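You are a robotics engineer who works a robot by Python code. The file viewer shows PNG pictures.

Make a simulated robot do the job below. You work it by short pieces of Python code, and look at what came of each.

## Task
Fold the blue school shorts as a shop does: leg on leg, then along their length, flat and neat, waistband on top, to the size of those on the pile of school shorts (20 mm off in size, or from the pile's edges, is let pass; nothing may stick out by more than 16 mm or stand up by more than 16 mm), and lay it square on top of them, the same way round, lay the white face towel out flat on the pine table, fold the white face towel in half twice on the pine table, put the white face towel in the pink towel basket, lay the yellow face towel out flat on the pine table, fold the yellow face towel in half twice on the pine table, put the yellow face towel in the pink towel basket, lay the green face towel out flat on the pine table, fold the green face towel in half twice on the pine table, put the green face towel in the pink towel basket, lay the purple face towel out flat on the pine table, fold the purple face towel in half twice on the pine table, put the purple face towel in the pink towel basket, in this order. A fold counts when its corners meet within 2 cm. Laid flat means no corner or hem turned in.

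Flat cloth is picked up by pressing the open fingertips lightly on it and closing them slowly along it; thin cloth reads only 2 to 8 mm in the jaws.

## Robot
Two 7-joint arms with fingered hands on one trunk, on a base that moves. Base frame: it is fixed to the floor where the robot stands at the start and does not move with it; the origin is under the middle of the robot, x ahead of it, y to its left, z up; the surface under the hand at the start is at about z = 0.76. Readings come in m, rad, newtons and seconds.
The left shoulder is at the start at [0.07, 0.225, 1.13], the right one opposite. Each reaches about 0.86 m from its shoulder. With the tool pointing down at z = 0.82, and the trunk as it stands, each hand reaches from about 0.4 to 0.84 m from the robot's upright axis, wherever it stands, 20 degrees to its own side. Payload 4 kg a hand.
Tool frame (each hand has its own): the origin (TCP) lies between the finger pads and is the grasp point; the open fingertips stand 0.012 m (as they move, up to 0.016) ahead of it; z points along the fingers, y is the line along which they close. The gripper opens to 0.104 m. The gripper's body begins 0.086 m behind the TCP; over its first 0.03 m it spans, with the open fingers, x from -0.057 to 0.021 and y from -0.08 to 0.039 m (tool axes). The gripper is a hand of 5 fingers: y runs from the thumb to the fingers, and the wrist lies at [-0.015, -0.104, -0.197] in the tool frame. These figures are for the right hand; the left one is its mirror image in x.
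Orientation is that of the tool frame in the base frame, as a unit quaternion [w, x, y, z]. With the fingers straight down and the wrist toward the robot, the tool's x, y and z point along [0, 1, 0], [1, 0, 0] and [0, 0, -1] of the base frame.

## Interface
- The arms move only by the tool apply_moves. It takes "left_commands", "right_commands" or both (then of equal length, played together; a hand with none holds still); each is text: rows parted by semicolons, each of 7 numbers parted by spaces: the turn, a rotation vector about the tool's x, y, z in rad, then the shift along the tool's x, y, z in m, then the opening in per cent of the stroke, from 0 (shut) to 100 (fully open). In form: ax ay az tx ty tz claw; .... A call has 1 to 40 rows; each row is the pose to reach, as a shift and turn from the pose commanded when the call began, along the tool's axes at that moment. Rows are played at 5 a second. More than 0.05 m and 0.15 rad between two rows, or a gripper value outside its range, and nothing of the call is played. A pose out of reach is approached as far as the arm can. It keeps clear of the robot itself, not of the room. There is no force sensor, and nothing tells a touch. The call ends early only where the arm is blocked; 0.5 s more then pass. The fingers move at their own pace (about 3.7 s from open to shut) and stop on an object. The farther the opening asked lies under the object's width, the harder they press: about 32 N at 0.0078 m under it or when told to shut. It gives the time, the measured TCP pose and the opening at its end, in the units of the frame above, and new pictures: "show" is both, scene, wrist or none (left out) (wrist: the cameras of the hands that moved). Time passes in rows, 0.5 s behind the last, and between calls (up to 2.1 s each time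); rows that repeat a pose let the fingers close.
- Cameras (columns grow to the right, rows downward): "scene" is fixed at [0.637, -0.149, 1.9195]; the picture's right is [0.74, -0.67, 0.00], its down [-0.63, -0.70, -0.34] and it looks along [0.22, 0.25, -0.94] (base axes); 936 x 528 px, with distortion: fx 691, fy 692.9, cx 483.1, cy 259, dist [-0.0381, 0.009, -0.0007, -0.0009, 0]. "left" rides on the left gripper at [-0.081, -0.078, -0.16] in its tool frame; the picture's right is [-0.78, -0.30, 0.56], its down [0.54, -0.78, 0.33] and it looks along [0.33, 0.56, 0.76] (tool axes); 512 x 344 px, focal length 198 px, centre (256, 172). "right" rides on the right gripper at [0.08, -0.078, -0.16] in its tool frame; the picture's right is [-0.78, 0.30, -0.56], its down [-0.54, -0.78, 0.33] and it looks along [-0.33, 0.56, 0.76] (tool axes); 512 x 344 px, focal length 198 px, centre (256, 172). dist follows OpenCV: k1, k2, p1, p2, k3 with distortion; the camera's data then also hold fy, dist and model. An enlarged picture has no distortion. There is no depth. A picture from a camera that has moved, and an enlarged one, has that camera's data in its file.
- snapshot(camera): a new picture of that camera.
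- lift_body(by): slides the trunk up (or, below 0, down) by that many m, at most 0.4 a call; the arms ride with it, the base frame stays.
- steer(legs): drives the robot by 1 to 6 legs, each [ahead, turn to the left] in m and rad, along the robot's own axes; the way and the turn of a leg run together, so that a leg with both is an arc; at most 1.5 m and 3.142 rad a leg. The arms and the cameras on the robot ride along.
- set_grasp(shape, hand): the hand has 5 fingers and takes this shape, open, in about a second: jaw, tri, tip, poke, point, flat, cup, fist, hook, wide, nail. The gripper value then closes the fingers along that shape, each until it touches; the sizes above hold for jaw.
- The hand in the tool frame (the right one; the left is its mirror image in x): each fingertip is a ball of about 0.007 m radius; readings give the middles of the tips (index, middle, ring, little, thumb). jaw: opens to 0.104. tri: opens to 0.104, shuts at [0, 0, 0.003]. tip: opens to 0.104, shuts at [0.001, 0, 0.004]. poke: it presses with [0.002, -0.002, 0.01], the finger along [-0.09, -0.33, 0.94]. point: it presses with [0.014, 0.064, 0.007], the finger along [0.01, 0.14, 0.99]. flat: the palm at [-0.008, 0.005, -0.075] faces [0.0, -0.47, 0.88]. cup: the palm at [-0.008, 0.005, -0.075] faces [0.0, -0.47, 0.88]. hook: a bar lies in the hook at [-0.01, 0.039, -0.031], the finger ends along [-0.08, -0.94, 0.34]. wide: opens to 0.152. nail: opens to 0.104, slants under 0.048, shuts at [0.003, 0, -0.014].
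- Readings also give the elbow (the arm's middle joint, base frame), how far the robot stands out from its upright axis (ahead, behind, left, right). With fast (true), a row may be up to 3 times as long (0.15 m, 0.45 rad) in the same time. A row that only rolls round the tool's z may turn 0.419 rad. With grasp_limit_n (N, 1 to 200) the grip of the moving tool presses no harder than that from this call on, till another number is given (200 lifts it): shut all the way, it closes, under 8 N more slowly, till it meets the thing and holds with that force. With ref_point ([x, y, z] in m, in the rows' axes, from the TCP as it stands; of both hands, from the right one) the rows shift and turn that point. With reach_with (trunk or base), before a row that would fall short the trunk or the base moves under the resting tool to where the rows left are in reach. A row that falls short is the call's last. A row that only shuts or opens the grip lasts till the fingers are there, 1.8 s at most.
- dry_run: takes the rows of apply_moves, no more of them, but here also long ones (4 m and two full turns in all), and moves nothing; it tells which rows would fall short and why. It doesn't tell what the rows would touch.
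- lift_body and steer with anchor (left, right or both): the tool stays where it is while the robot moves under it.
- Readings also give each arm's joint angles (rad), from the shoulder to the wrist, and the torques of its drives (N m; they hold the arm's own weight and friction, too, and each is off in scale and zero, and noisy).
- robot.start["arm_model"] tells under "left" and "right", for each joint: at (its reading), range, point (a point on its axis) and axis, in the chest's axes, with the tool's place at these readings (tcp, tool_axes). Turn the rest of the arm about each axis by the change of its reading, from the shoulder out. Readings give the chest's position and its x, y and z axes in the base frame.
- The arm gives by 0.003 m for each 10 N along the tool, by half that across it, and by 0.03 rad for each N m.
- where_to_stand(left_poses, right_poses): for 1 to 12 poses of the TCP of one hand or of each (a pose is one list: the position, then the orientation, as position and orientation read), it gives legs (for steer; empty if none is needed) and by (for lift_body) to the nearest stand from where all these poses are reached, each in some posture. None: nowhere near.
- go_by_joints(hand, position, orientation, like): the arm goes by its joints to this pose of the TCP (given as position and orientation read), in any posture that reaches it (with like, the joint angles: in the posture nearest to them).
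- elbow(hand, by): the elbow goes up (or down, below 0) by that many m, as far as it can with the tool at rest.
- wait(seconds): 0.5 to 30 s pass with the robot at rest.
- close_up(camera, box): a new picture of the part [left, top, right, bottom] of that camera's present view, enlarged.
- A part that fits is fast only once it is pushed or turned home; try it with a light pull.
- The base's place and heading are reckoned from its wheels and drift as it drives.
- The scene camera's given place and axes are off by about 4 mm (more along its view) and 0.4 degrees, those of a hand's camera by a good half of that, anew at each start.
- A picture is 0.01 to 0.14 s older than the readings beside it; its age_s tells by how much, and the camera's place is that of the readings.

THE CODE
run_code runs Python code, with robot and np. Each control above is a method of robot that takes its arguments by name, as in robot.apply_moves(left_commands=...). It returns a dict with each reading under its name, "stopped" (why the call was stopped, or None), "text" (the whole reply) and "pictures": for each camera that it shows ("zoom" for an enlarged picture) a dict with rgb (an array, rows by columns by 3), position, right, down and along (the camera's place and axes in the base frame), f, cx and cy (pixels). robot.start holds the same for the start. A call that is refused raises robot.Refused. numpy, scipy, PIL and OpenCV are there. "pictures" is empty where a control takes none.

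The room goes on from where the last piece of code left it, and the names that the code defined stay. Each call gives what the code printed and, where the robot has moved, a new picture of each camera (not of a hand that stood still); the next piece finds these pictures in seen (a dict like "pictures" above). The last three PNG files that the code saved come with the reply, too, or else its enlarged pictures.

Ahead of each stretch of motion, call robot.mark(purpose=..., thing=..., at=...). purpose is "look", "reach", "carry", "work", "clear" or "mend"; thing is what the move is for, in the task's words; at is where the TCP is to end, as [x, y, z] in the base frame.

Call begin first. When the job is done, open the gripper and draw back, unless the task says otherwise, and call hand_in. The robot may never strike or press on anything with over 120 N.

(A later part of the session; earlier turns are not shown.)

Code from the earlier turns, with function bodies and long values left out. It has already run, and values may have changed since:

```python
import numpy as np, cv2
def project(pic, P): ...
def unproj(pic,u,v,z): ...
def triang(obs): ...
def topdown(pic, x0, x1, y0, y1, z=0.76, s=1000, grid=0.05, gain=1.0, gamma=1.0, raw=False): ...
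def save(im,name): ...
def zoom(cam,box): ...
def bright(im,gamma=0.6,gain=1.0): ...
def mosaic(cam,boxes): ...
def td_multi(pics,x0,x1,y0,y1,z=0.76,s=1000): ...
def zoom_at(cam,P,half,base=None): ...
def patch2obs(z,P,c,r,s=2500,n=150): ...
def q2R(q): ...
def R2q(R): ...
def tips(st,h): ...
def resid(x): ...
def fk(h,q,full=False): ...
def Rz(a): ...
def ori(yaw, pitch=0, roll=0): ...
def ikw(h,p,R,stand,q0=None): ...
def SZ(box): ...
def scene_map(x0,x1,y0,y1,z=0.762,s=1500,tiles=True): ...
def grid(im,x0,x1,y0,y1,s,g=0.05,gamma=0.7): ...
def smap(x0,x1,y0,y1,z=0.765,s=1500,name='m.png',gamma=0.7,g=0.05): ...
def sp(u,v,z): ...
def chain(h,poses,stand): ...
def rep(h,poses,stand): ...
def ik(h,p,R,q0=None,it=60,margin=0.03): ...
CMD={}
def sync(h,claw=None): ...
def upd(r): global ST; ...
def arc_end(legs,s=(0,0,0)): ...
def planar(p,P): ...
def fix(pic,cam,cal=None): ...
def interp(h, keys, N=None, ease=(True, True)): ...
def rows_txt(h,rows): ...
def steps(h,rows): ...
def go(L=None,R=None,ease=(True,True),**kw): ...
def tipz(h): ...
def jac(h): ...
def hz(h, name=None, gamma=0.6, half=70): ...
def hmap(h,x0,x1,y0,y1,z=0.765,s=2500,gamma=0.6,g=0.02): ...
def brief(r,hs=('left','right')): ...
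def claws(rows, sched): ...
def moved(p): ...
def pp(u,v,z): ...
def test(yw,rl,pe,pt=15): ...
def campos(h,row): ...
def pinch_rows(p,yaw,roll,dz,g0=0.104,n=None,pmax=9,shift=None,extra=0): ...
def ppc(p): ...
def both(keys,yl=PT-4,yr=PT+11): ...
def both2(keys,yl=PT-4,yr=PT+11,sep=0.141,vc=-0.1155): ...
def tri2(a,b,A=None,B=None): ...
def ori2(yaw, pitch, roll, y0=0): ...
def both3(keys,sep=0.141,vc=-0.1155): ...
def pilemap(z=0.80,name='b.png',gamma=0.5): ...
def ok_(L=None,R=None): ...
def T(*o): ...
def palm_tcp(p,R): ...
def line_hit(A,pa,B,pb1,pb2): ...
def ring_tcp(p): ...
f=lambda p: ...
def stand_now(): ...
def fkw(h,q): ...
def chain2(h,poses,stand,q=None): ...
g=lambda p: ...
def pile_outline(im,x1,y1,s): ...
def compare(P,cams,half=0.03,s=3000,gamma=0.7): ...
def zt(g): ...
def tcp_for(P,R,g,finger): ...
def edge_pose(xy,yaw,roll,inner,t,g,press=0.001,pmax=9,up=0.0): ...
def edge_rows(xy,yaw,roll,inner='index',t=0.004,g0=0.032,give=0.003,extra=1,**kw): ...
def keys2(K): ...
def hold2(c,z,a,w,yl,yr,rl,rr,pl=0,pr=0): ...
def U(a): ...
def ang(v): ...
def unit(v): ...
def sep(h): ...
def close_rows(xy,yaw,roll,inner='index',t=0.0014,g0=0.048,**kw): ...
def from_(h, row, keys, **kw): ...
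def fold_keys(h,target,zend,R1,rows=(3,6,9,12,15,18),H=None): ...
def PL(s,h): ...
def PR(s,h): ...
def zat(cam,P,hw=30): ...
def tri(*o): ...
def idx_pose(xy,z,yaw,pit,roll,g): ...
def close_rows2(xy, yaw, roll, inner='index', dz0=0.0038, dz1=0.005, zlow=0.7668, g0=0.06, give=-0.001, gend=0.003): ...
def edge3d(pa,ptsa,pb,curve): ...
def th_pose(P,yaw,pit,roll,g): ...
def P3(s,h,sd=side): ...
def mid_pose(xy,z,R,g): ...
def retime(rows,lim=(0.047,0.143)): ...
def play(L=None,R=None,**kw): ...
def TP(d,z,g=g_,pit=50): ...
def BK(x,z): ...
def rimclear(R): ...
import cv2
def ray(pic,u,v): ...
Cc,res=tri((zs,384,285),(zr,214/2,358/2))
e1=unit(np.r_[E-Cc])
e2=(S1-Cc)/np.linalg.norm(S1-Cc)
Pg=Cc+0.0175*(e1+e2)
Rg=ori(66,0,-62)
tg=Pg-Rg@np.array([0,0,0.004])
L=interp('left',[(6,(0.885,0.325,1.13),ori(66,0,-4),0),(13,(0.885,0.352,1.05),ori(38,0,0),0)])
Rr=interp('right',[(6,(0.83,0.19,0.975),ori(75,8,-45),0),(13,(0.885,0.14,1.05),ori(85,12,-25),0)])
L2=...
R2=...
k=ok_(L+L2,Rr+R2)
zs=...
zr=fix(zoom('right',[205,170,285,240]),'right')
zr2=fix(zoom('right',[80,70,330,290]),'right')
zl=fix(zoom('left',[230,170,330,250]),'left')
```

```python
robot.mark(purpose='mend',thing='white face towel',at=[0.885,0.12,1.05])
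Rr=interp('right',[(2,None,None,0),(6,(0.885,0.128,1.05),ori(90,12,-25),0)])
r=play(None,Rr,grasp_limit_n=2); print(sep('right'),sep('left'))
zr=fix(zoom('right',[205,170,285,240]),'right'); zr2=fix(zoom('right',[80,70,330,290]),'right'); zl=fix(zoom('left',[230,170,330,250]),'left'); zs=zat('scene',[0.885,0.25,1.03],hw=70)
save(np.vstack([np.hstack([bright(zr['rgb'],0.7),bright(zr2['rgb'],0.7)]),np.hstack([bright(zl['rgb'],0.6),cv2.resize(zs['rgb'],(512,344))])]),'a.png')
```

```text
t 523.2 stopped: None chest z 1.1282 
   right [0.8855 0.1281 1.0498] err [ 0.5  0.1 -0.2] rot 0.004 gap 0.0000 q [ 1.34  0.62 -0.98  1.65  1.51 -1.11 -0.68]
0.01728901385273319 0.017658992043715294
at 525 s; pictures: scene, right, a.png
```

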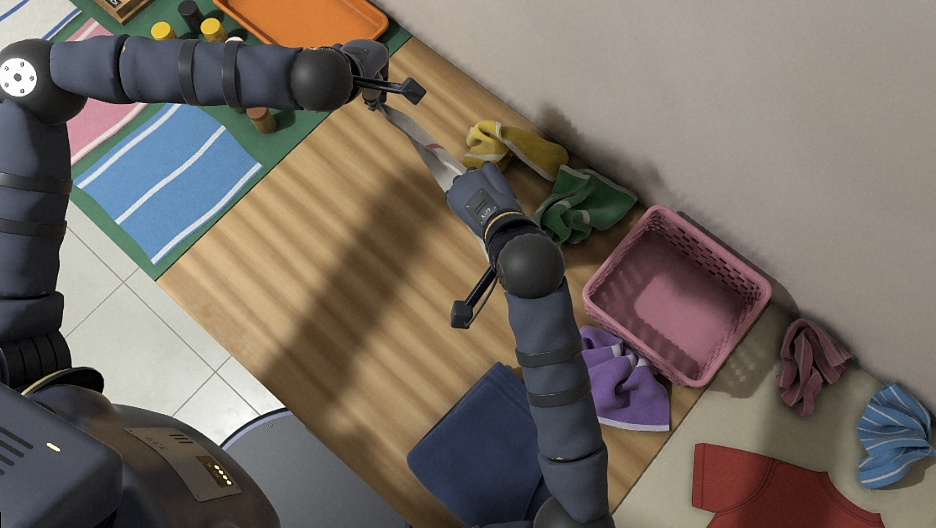

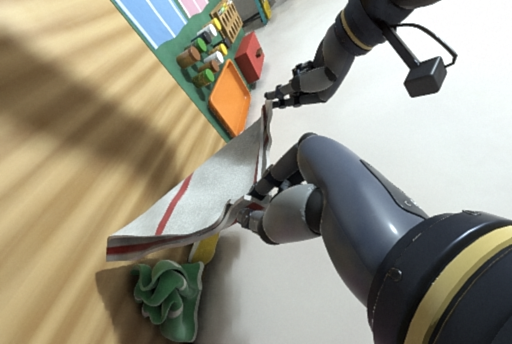

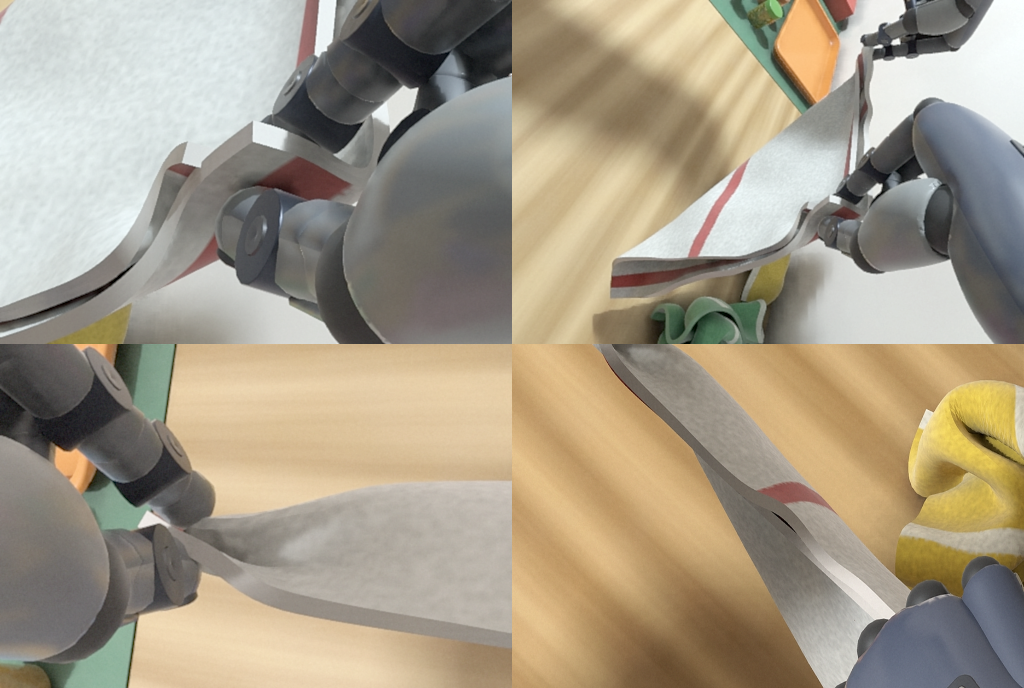

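```python
def four():
    zr=fix(zoom('right',[205,170,285,240]),'right'); zr2=fix(zoom('right',[80,70,330,290]),'right'); zl=fix(zoom('left',[230,170,330,250]),'left'); zs=zat('scene',[0.885,0.25,1.03],hw=70)
    save(np.vstack([np.hstack([bright(zr['rgb'],0.7),bright(zr2['rgb'],0.7)]),np.hstack([bright(zl['rgb'],0.6),cv2.resize(zs['rgb'],(512,344))])]),'a.png')
Rr=interp('right',[(4,(0.885,0.119,1.05),ori(90,12,-25),0)])
r=play(None,Rr); print(sep('right'),sep('left')); four()
```

```text
t 528.6 stopped: None chest z 1.1282 
   right [0.8848 0.1199 1.0493] err [-0.2  0.9 -0.7] rot 0.003 gap 0.0000 q [ 1.33  0.64 -0.96  1.66  1.52 -1.11 -0.69]
0.016140631957888143 0.017658992043715294
at 529 s; pictures: scene, right, a.png
```

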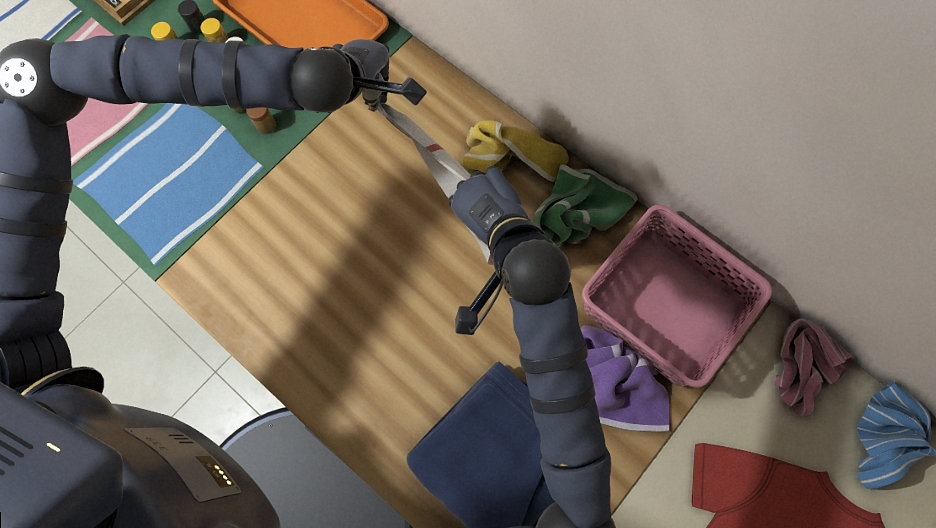

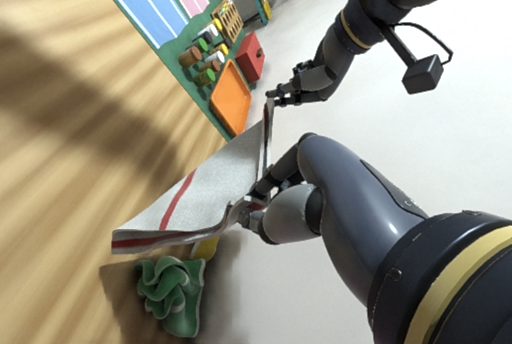

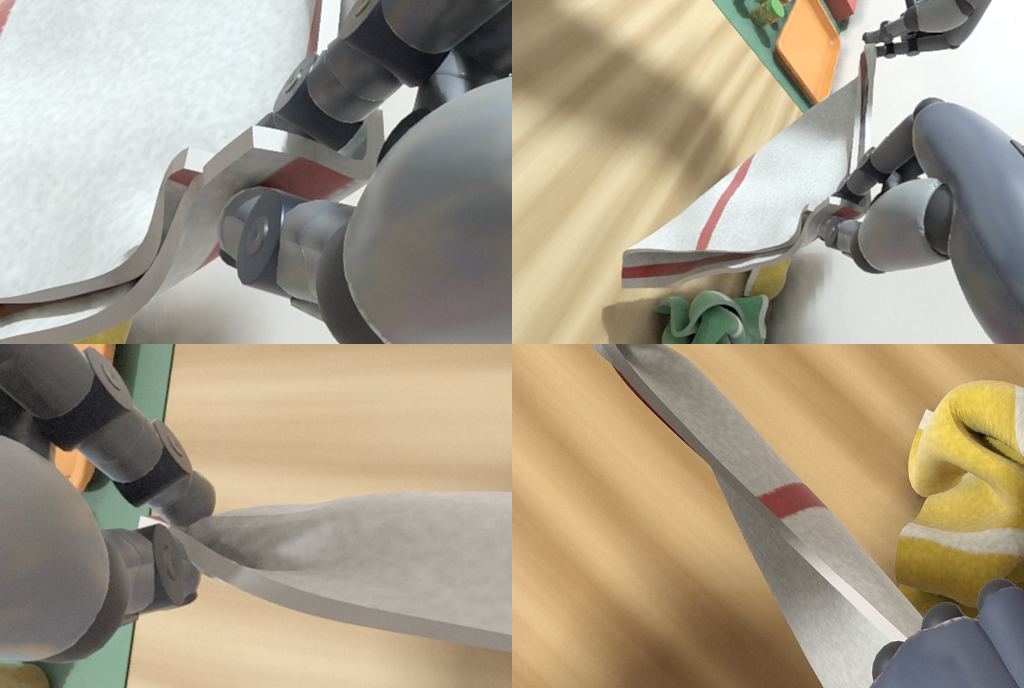

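```python
Rr=interp('right',[(4,(0.885,0.110,1.052),ori(90,12,-25),0)])
r=play(None,Rr,grasp_limit_n=1); print(sep('right'),sep('left')); four()
```

```text
t 530.1 stopped: None chest z 1.1282 
   right [0.8852 0.1115 1.0518] err [ 0.2  1.5 -0.2] rot 0.003 gap 0.0000 q [ 1.33  0.65 -0.96  1.66  1.54 -1.12 -0.7 ]
0.01872271347855326 0.017658992043715294
at 530 s; pictures: scene, right, a.png
```

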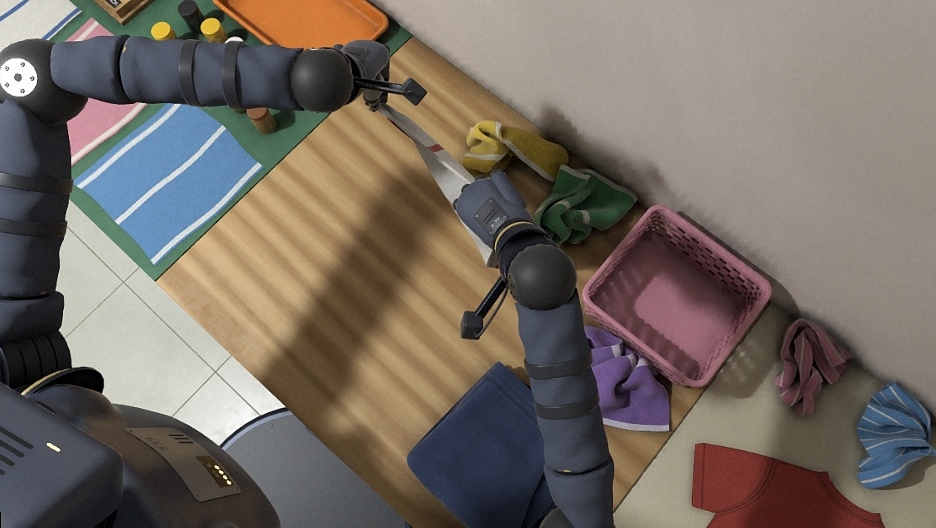

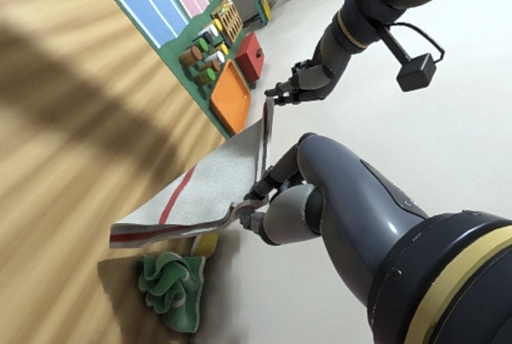

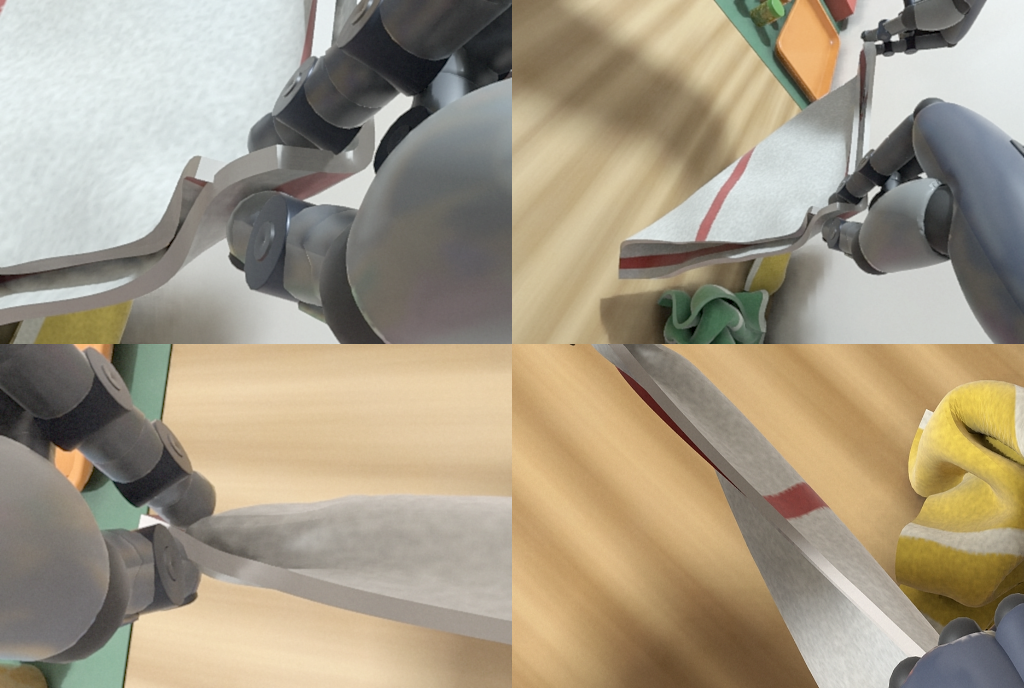

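```python
Rr=interp('right',[(4,(0.885,0.103,1.052),ori(90,12,-25),0)])
r=play(None,Rr); print(sep('right'),sep('left')); four()
```

```text
t 531.4 stopped: None chest z 1.1282 
   right [0.8846 0.1039 1.0518] err [-0.4  0.9 -0.2] rot 0.004 gap 0.0000 q [ 1.32  0.67 -0.95  1.67  1.55 -1.12 -0.71]
0.01822031832872302 0.017658992043715294
at 533 s; pictures: scene, right, a.png
```

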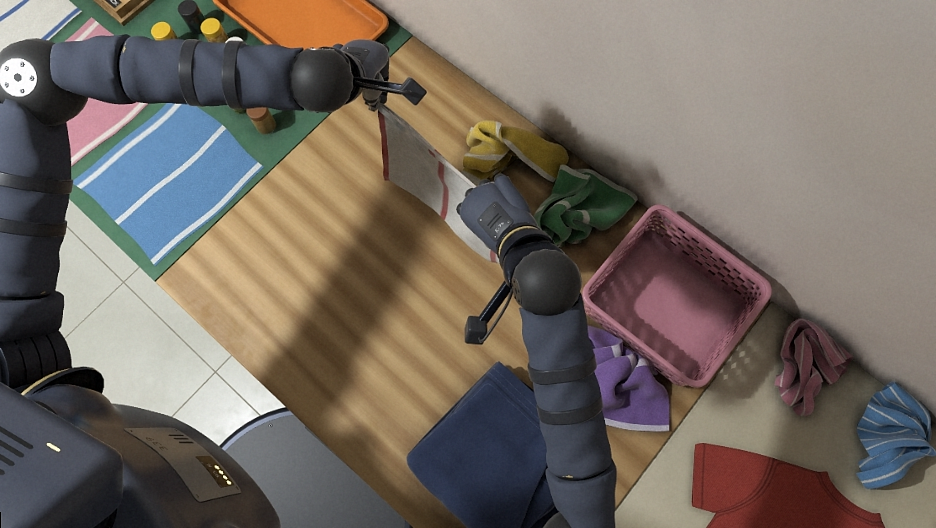

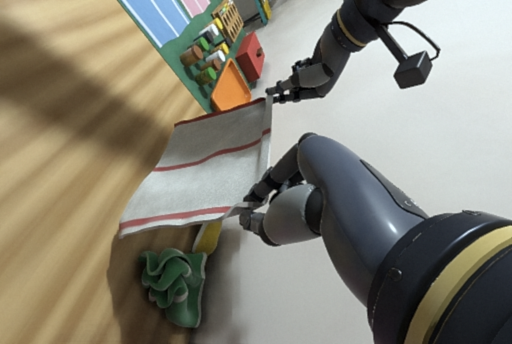

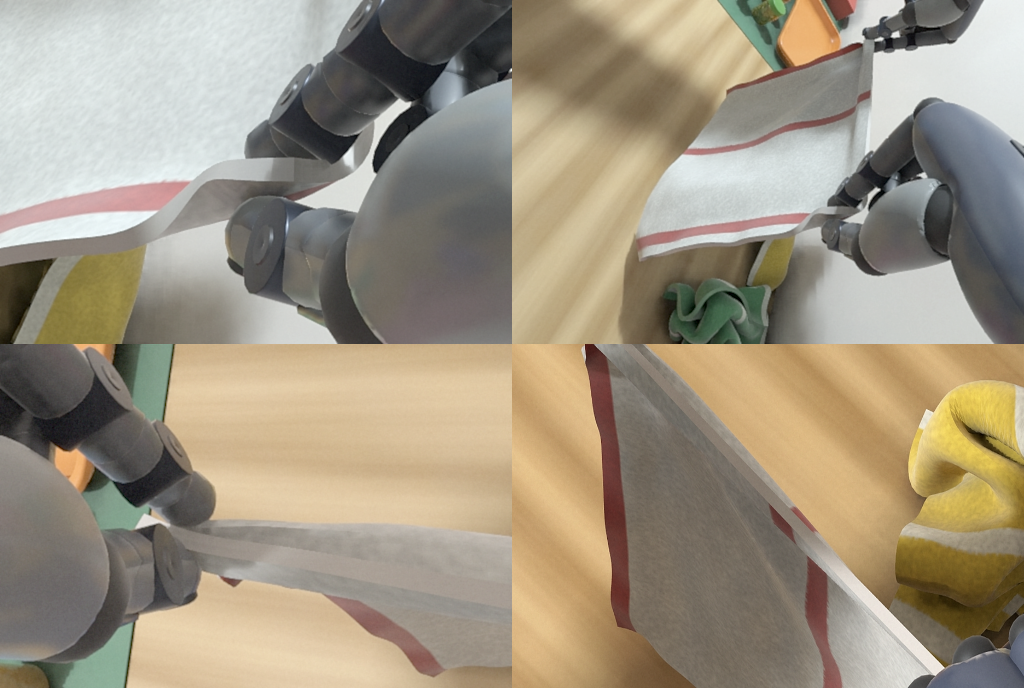

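```python
def lay_keys(K,RL,RR):
    # K: (row,(x,y),z,a,w)
    kl=[];kr=[]
    for row,c,z,a,w in K:
        d=np.r_[U(a),0]; c=np.r_[c,z]; kl.append((row,c+d*w/2,RL,0)); kr.append((row,c-d*w/2,RR,0))
    return kl,kr
def cl(x): return (x,0.222+(x-0.645)*0.158)
K=[(4,(0.90,0.25),1.035,96,0.236),(7,cl(0.905),1.010,99,0.236),(10,cl(0.86),0.987,99,0.236),(13,cl(0.795),0.94,99,0.236),(17,cl(0.715),0.868,99,0.236),(21,cl(0.65),0.812,99,0.236)]
kl,kr=lay_keys(K,ori(38,0,0),ori(92,8,-22))
kl[-1]=(kl[-1][0],kl[-1][1],ori(25,0,0),0); kr[-1]=(kr[-1][0],kr[-1][1],ori(92,4,-15),0)
L=interp('left',kl); Rr=interp('right',kr); k=ok_(L,Rr); print(k)
if k=='ok':
    robot.mark(purpose='mend',thing='white face towel',at=[0.65,0.222,0.812])
    r=play(L,Rr,grasp_limit_n=12); print(sep('right'),sep('left'))
    smap(0.56,1.0,0.0,0.46,z=0.765,s=2000,name='a.png',g=0.05)
    save(np.hstack([hz('left',half=70),hz('right',half=70)]),'b.png')
```

```text
ok
t 539.3 stopped: None chest z 1.1281 
   left [0.6312 0.3383 0.8125] err [-0.3 -1.   0.5] rot 0.004 gap 0.0000 q [ 1.65  0.84 -2.19  2.47  0.56 -1.5   2.12]
   right [0.6682 0.1059 0.8118] err [-0.3 -0.3 -0.2] rot 0.003 gap 0.0000 q [ 0.82  0.82 -1.23  2.27  0.9  -0.95 -0.19]
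0.01678898448388109 0.01621234097840284
map: x=1.000-row/2000  y=0.460-col/2000
at 542 s; pictures: scene, right, left, a.png, b.png
```

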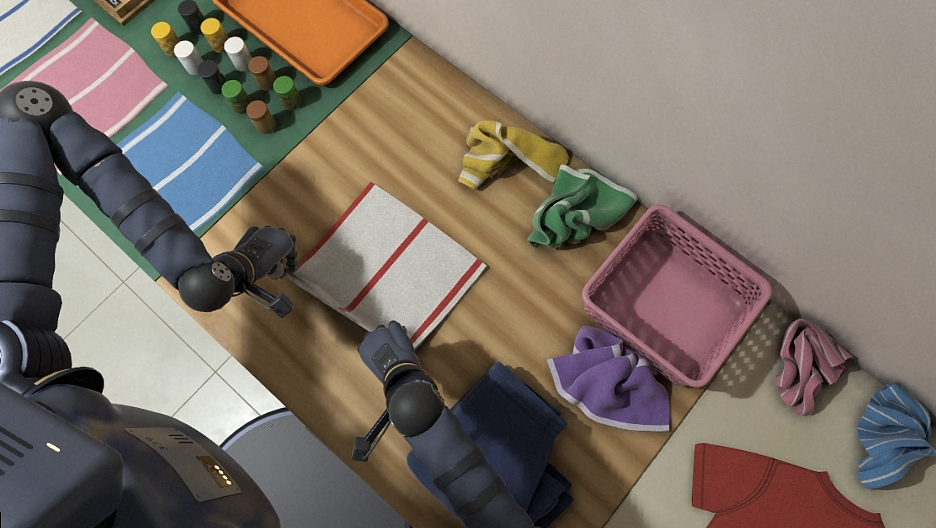

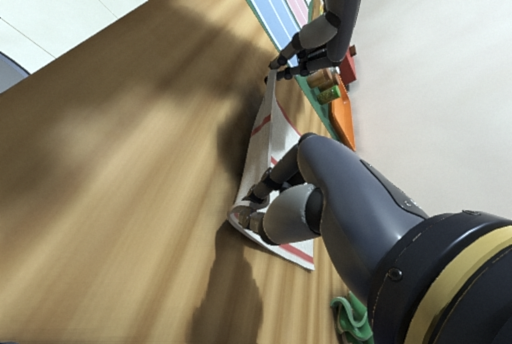

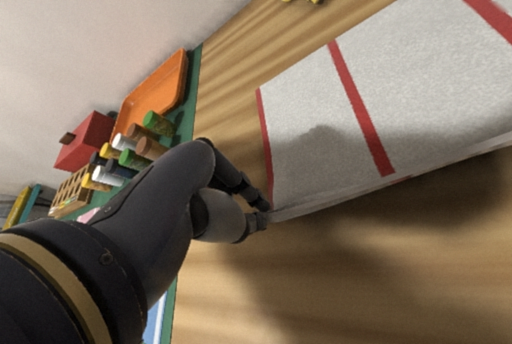

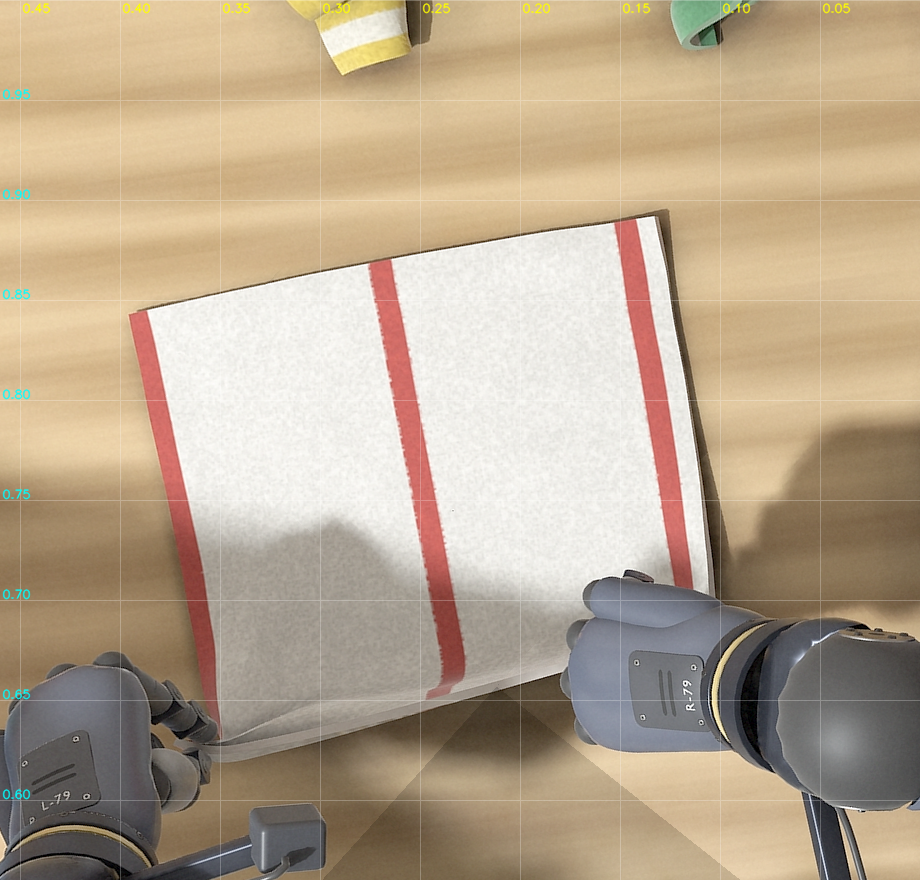

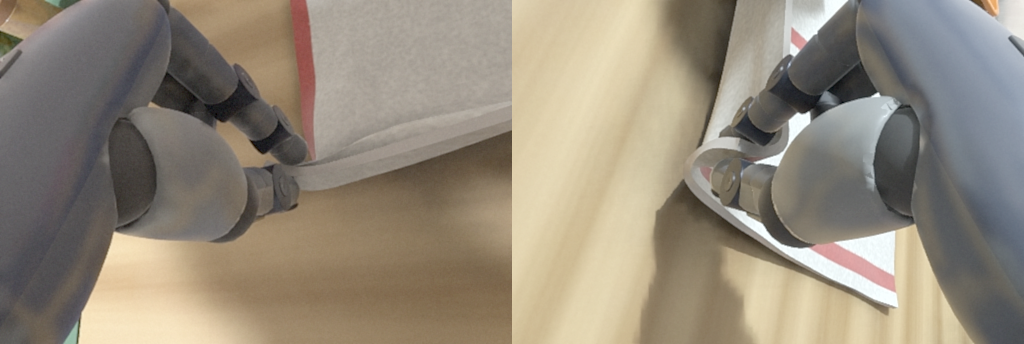

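```python
pl,pr=CMD['left'][0].copy(),CMD['right'][0].copy()
L=interp('left',[(3,pl+[-0.006,0,0.004],None,None),(6,pl+[-0.008,0.002,0.025],ori(15,0,0),None),(16,(0.605,0.335,0.83),ori(-66,0,0),None)])
Rr=interp('right',[(3,pr+[-0.008,0,0.004],None,None),(7,pr+[-0.012,0,0.028],ori(90,2,-8),None),(16,(0.65,0.10,0.83),ori(86,0,0),None)])
L=claws(L,{0:46}); Rr=claws(Rr,{0:46})
k=ok_(L,Rr); print(k)
if k=='ok':
    robot.mark(purpose='clear',thing='white face towel',at=[0.63,0.22,0.83])
    r=play(L,Rr)
    smap(0.54,0.94,0.0,0.46,z=0.765,s=2000,name='a.png',g=0.05)
    save(np.hstack([hz('left',half=90),hz('right',half=90)]),'b.png')
```

```text
left hand would fall short: row 5.. (row 5: joint 4 at its end (1 is at the shoulder); short by 0.008 m and 0.052 rad; another posture of the arm reac
at 542 s; pictures: scene
```

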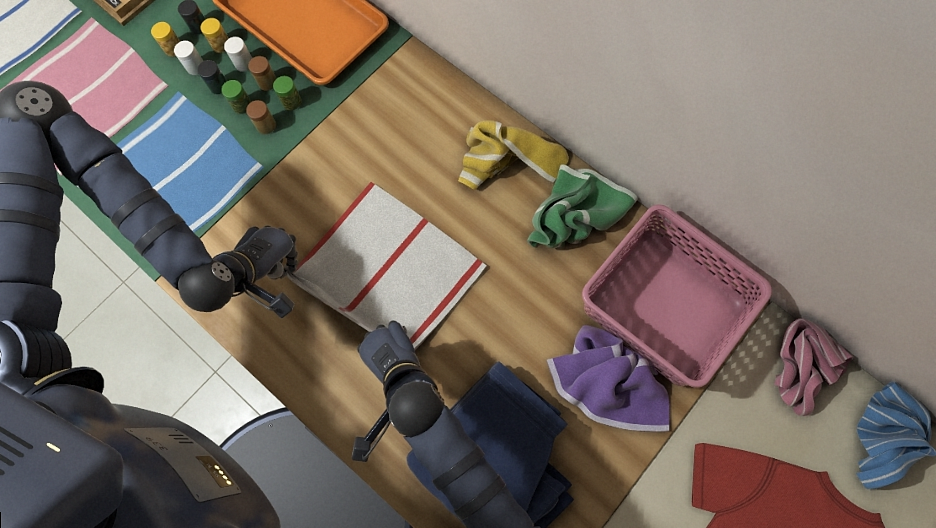

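```python
L=interp('left',[(3,pl+[-0.006,0,0.004],ori(22,-5,0),None),(7,pl+[-0.004,0.004,0.028],ori(8,-12,-3),None),(12,(0.625,0.345,0.84),ori(-35,-10,-8),None),(17,(0.605,0.335,0.83),ori(-66,0,-2),None)])
Rr=interp('right',[(3,pr+[-0.008,0,0.004],None,None),(7,pr+[-0.012,0,0.028],ori(90,2,-8),None),(17,(0.65,0.10,0.83),ori(86,0,0),None)])
L=claws(L,{0:46}); Rr=claws(Rr,{0:46})
k=ok_(L,Rr); print(k)
if k=='ok':
    robot.mark(purpose='clear',thing='white face towel',at=[0.63,0.22,0.83])
    r=play(L,Rr)
    smap(0.54,0.94,0.0,0.46,z=0.765,s=2000,name='a.png',g=0.05)
    save(np.hstack([hz('left',half=90),hz('right',half=90)]),'b.png')
```

```text
ok
t 546.2 stopped: None chest z 1.1281 
   left [0.6045 0.3345 0.8299] err [-0.5 -0.5 -0.1] rot 0.001 gap 0.0483 q [ 1.75  1.25 -2.16  2.26  1.68 -0.62 -0.49]
   right [0.6497 0.1004 0.8302] err [-0.3  0.4  0.2] rot 0.004 gap 0.0479 q [ 0.88  0.79 -1.18  2.24  1.14 -1.11 -0.03]
map: x=0.940-row/2000  y=0.460-col/2000
at 546 s; pictures: scene, right, left, a.png, b.png
```

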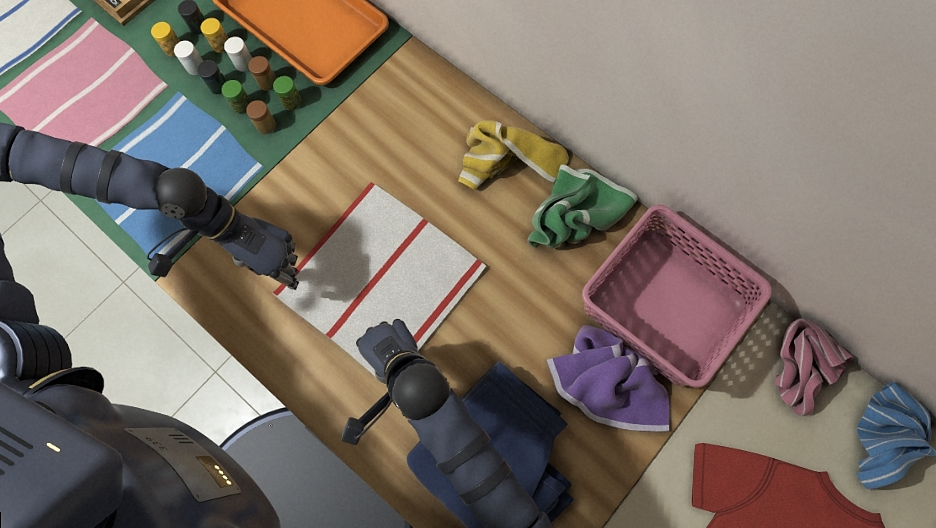

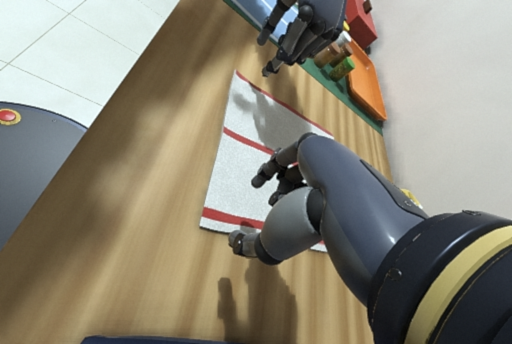

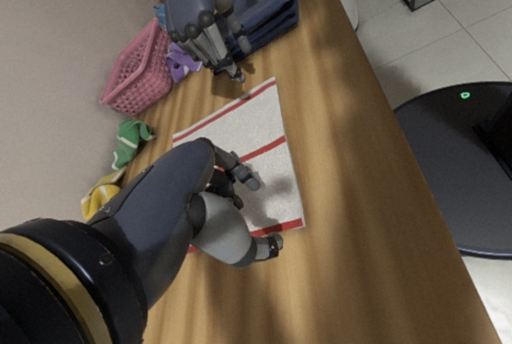

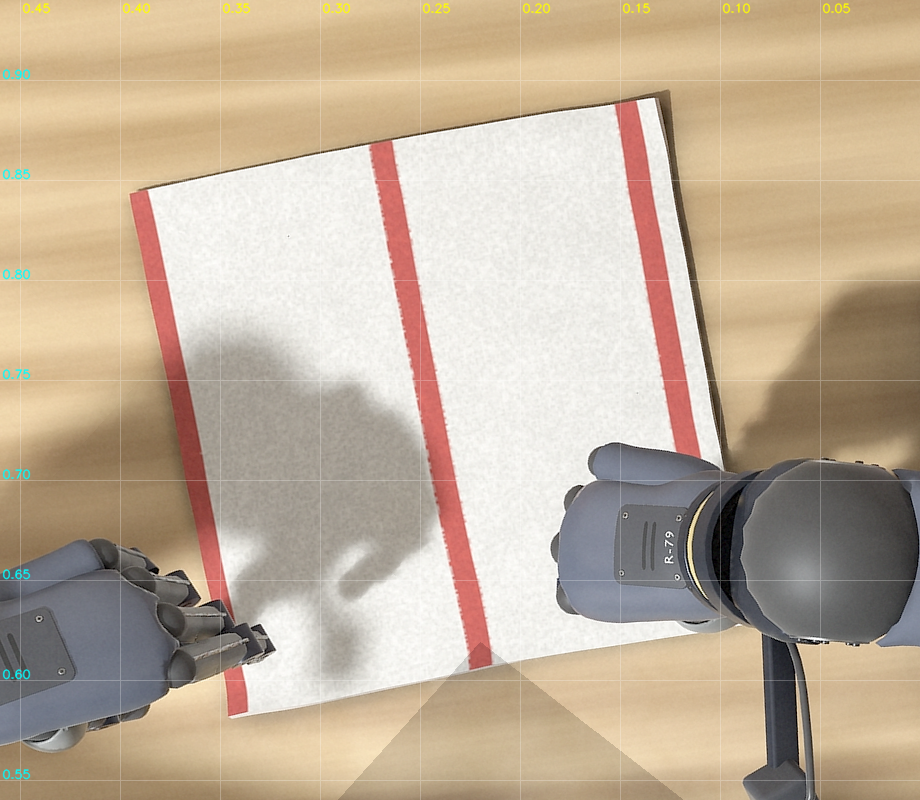

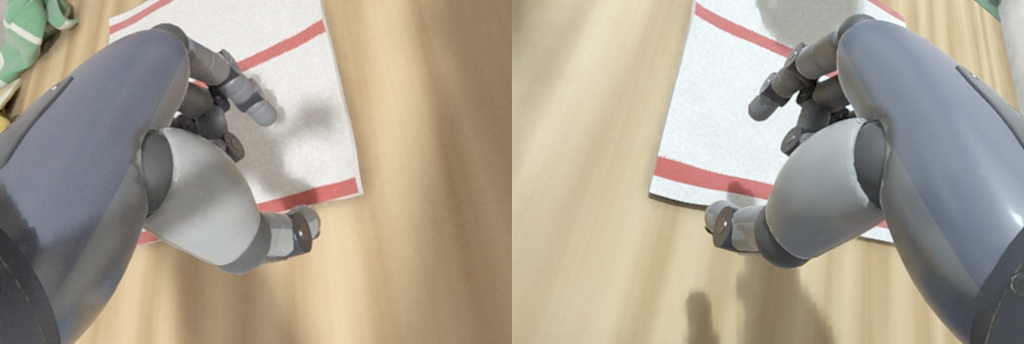

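```python
zr=zat('right',[0.63,0.085,0.765],hw=30); zl=zat('left',[0.582,0.346,0.765],hw=30)
save(np.hstack([bright(zl['rgb'],0.7),bright(zr['rgb'],0.8)]),'a.png')
```

```text
at 546 s; pictures: a.png
```

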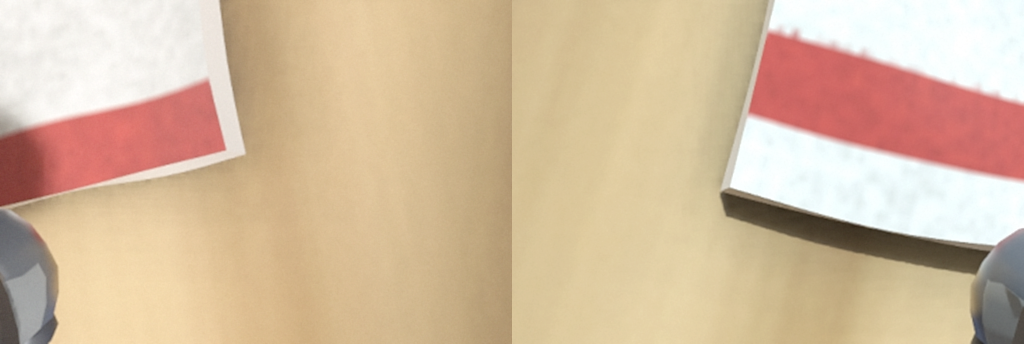

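```python
NL=unproj(zl,226,150,0.765)[:2]; NR=unproj(zr,728-512,188,0.765)[:2]; FL=np.array([0.8435,0.395]); FR=np.array([0.891,0.132]); print(NL,NR,np.linalg.norm(NL-NR))
def pinch_near(NL,NR,rollL=0,rollR=0,n=7):
    a=ang(NL-NR); t=U(a); s=U(a-90)
    out={}
    for h,xy,yaw,roll in (('left',NL-0.047*t+0.021*s,a-180+14,rollL),('right',NR+0.047*t+0.021*s,a-14,rollR)):
        p0,R0_=edge_pose(xy,yaw,roll,'index',0.0014,0.048)
        A=interp(h,[(n-3,p0+[0,0,0.014],R0_,46),(n,p0,R0_,46)]); C=close_rows(xy,yaw,roll)
        out[h]=A+C
    return out['left'],out['right']
L,Rr=pinch_near(NL,NR,rollL=-2)
s3=np.r_[U(ang(NL-NR)-90),0]
L+=from_('left',L[-1],[(4,L[-1][0]+0.008*s3+[0,0,0.028],None,0)]); Rr+=from_('right',Rr[-1],[(4,Rr[-1][0]+0.008*s3+[0,0,0.028],None,0)])
k=ok_(L,Rr); print(k)
if k=='ok':
    robot.mark(purpose='reach',thing='white face towel',at=list((L[7][0]+Rr[7][0])/2))
    r=play(L,Rr); print(sep('left'),sep('right'),np.linalg.norm(CMD['left'][0]-CMD['right'][0]))
    smap(0.54,0.94,0.0,0.46,z=0.765,s=2000,name='a.png',g=0.05)
    save(np.hstack([hz('left',half=70),hz('right',half=70)]),'b.png')
```

```text
[0.5862 0.3423] [0.6252 0.0814] 0.26380915739949046
ok
t 550.8 stopped: None chest z 1.1295 
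   left [0.6184 0.3078 0.8018] err [-0.2 -0.4  0.6] rot 0.006 gap 0.0000 q [ 1.6   1.13 -2.09  2.19  1.61 -0.54 -0.44]
   right [0.6456 0.1239 0.8013] err [-0.5  0.3  0.1] rot 0.006 gap 0.0000 q [ 0.83  0.72 -1.23  2.19  1.01 -1.07  0.01]
0.017036725037400818 0.015805695176106617 0.18659753846626606
map: x=0.940-row/2000  y=0.460-col/2000
at 552 s; pictures: scene, right, left, a.png, b.png
```

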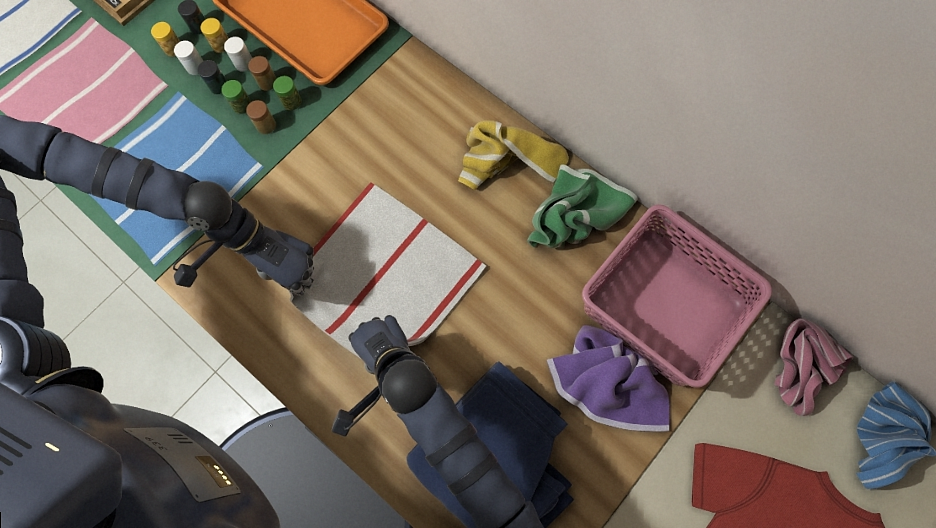

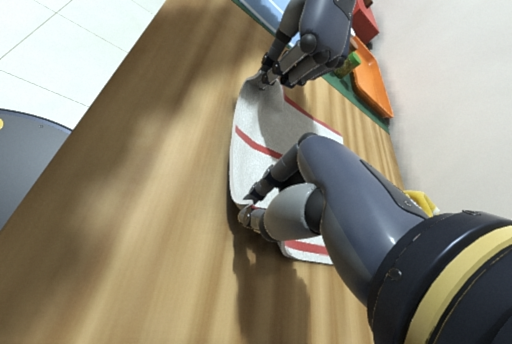

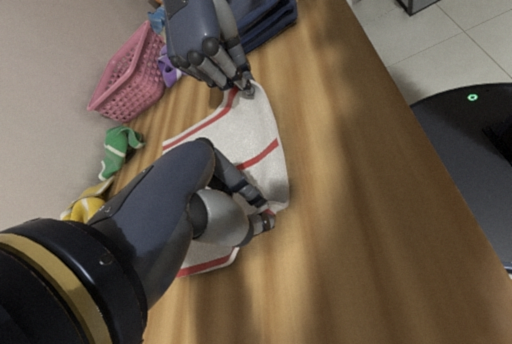

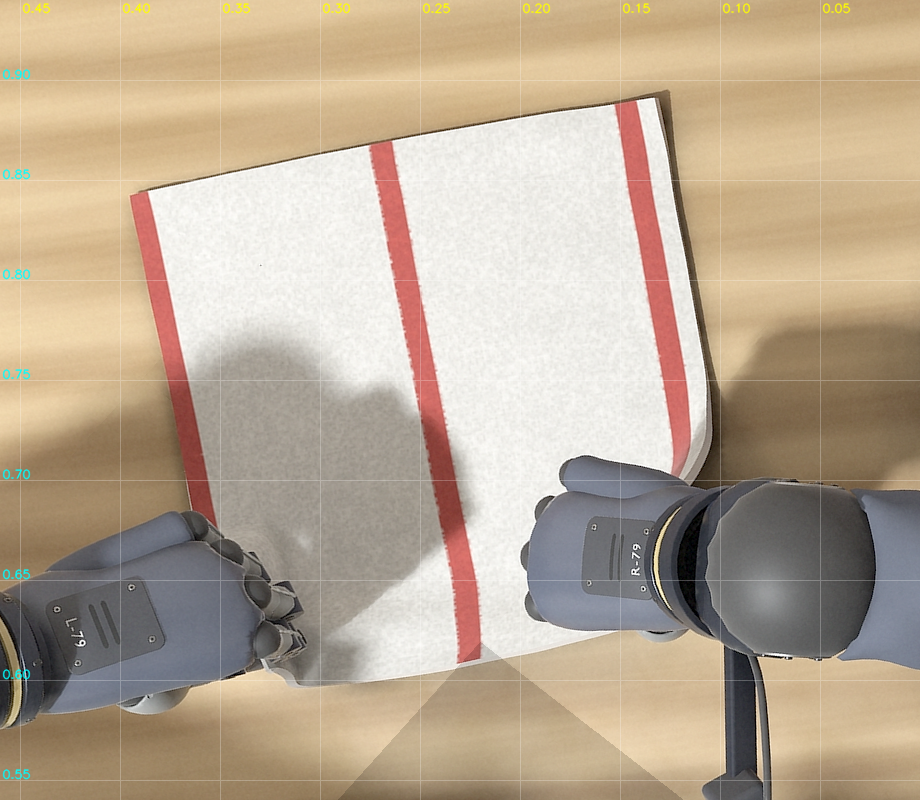

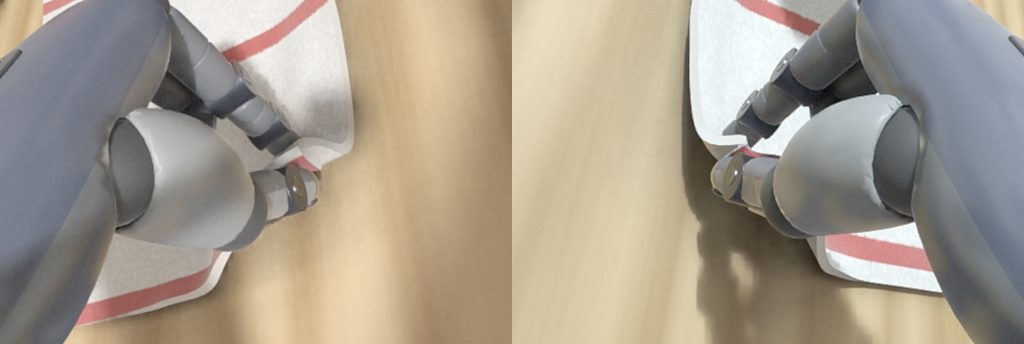

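```python
def frame(FL,FR):
    O=(FL+FR)/2; a=ang(FL-FR); return O,a,U(a-90),U(a)
def fold1_rows(FL,FR,K,w1,toff=0.0):
    O,a,s,t=frame(FL,FR); out=[]
    for h,sg,yaw,rl in (('left',1,a-180+14,-37),('right',-1,a-14,33)):
        keys=[]
        for row,ss,hh,f,w in K:
            keys.append((row,np.r_[O+ss*s+(toff+sg*w/2)*t,0.765+hh],ori(yaw,0,rl*f),0))
        out.append(interp(h,keys))
    return out
K=[(3,-0.222,0.064,0.15,0.189),(6,-0.185,0.097,0.4,0.193),(9,-0.145,0.110,0.65,0.196),(12,-0.118,0.070,0.85,0.198),(15,-0.087,0.046,1,0.198),(18,-0.058,0.042,1,0.198)]
L,Rr=fold1_rows(FL,FR,K,0.198,toff=-0.002); k=ok_(L,Rr); print(k)
if k=='ok':
    robot.mark(purpose='work',thing='white face towel',at=list((L[-1][0]+Rr[-1][0])/2))
    r=play(L,Rr); print(sep('left'),sep('right'))
    smap(0.62,0.96,0.04,0.46,z=0.77,s=2200,name='a.png',g=0.05)
    save(np.hstack([hz('left',half=110),hz('right',half=110)]),'b.png')
```

```text
ok
t 556.7 stopped: None chest z 1.129 
   left [0.7923 0.3488 0.8066] err [-0.6  0.2 -0.4] rot 0.004 gap 0.0000 q [ 1.32  0.51 -1.69  0.77  2.46 -1.47 -1.01]
   right [0.8281 0.1535 0.8067] err [-0.  -0.3 -0.3] rot 0.004 gap 0.0000 q [ 1.11  0.22 -1.06  0.8   1.82 -1.48 -0.74]
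0.017662672504465456 0.015805695176106617
map: x=0.960-row/2200  y=0.460-col/2200
at 561 s; pictures: scene, right, left, a.png, b.png
```

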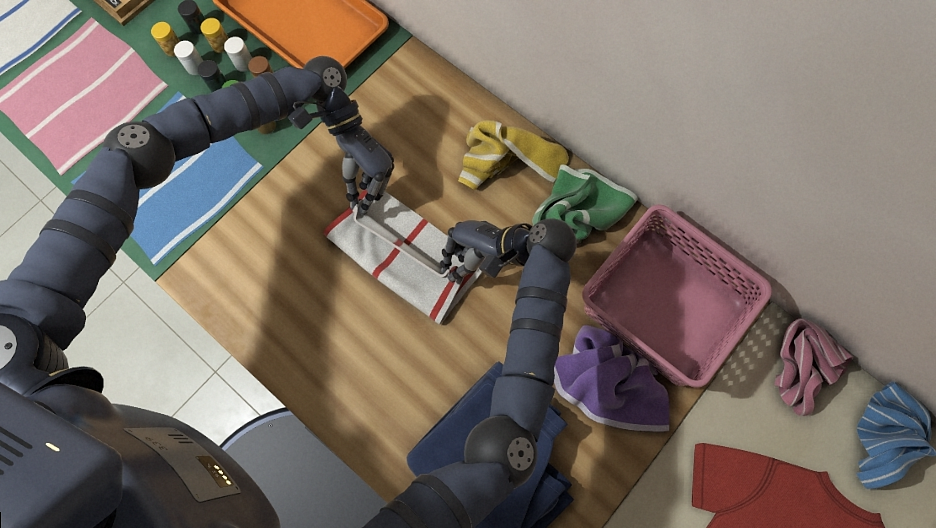

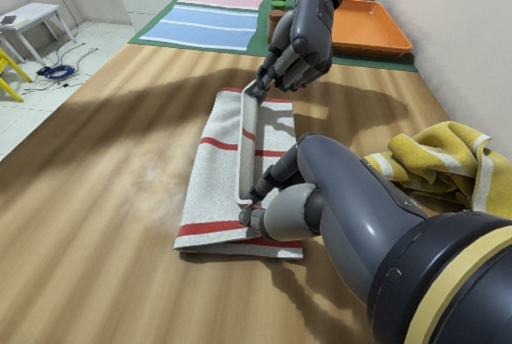

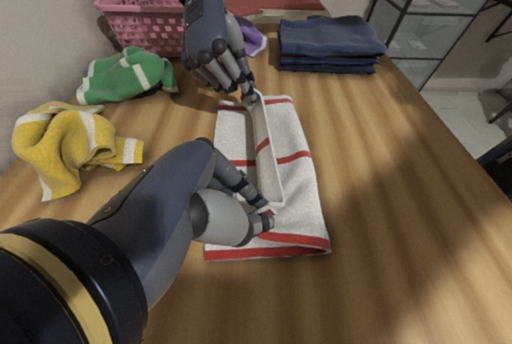

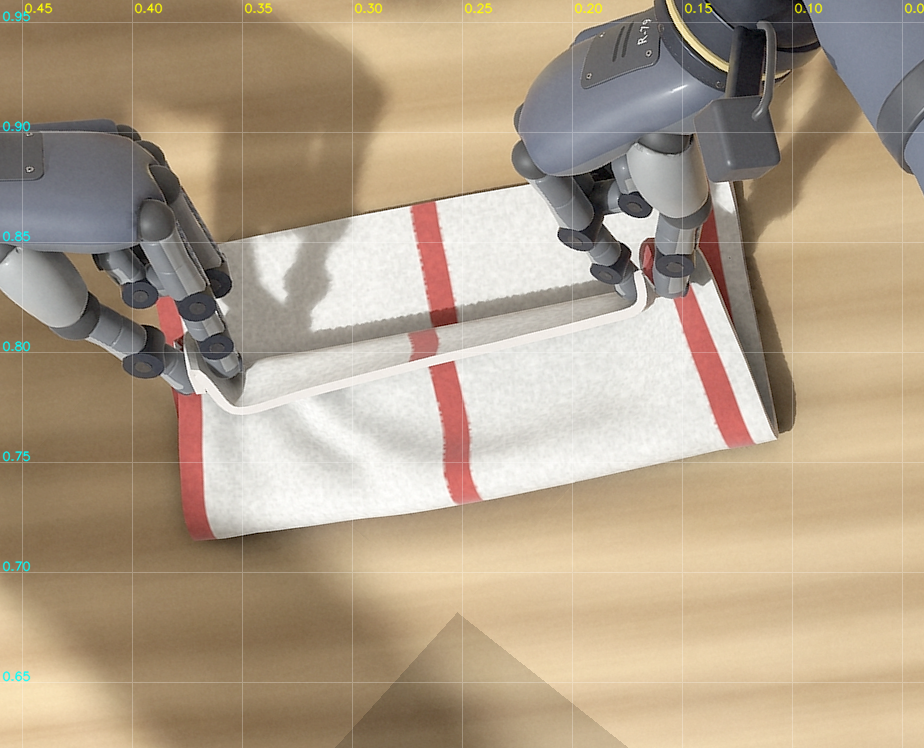

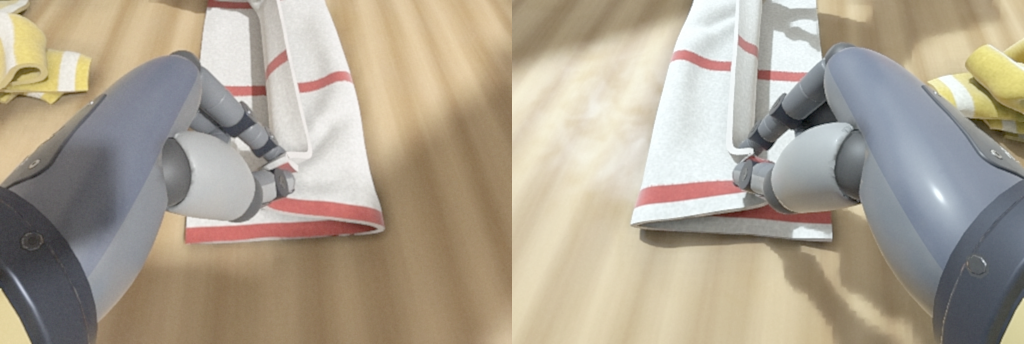

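```python
K=[(3,-0.052,0.042,1,0.198),(6,-0.043,0.043,1,0.202),(9,-0.030,0.055,0.8,0.212),(13,-0.03,0.075,0.3,0.212)]
L,Rr=fold1_rows(FL,FR,K,0.198,toff=-0.002); L=claws(L,{3:36}); Rr=claws(Rr,{3:36}); k=ok_(L,Rr); print(k)
if k=='ok':
    robot.mark(purpose='clear',thing='white face towel',at=list((L[-1][0]+Rr[-1][0])/2))
    r=play(L,Rr)
    smap(0.62,0.96,0.04,0.46,z=0.77,s=2200,name='a.png',g=0.05)
    save(np.hstack([hz('left',half=110),hz('right',half=110)]),'b.png')
```

```text
ok
t 566.0 stopped: None chest z 1.1298 
   left [0.8191 0.36   0.8402] err [-0.1 -0.5  0.2] rot 0.001 gap 0.0391 q [ 1.41  0.73 -1.62  1.24  2.15 -1.1  -0.94]
   right [0.8566 0.1522 0.8403] err [-0.3  0.3  0.3] rot 0.005 gap 0.0376 q [ 1.15  0.38 -1.13  1.2   1.63 -1.24 -0.64]
map: x=0.960-row/2200  y=0.460-col/2200
at 566 s; pictures: scene, right, left, a.png, b.png
```

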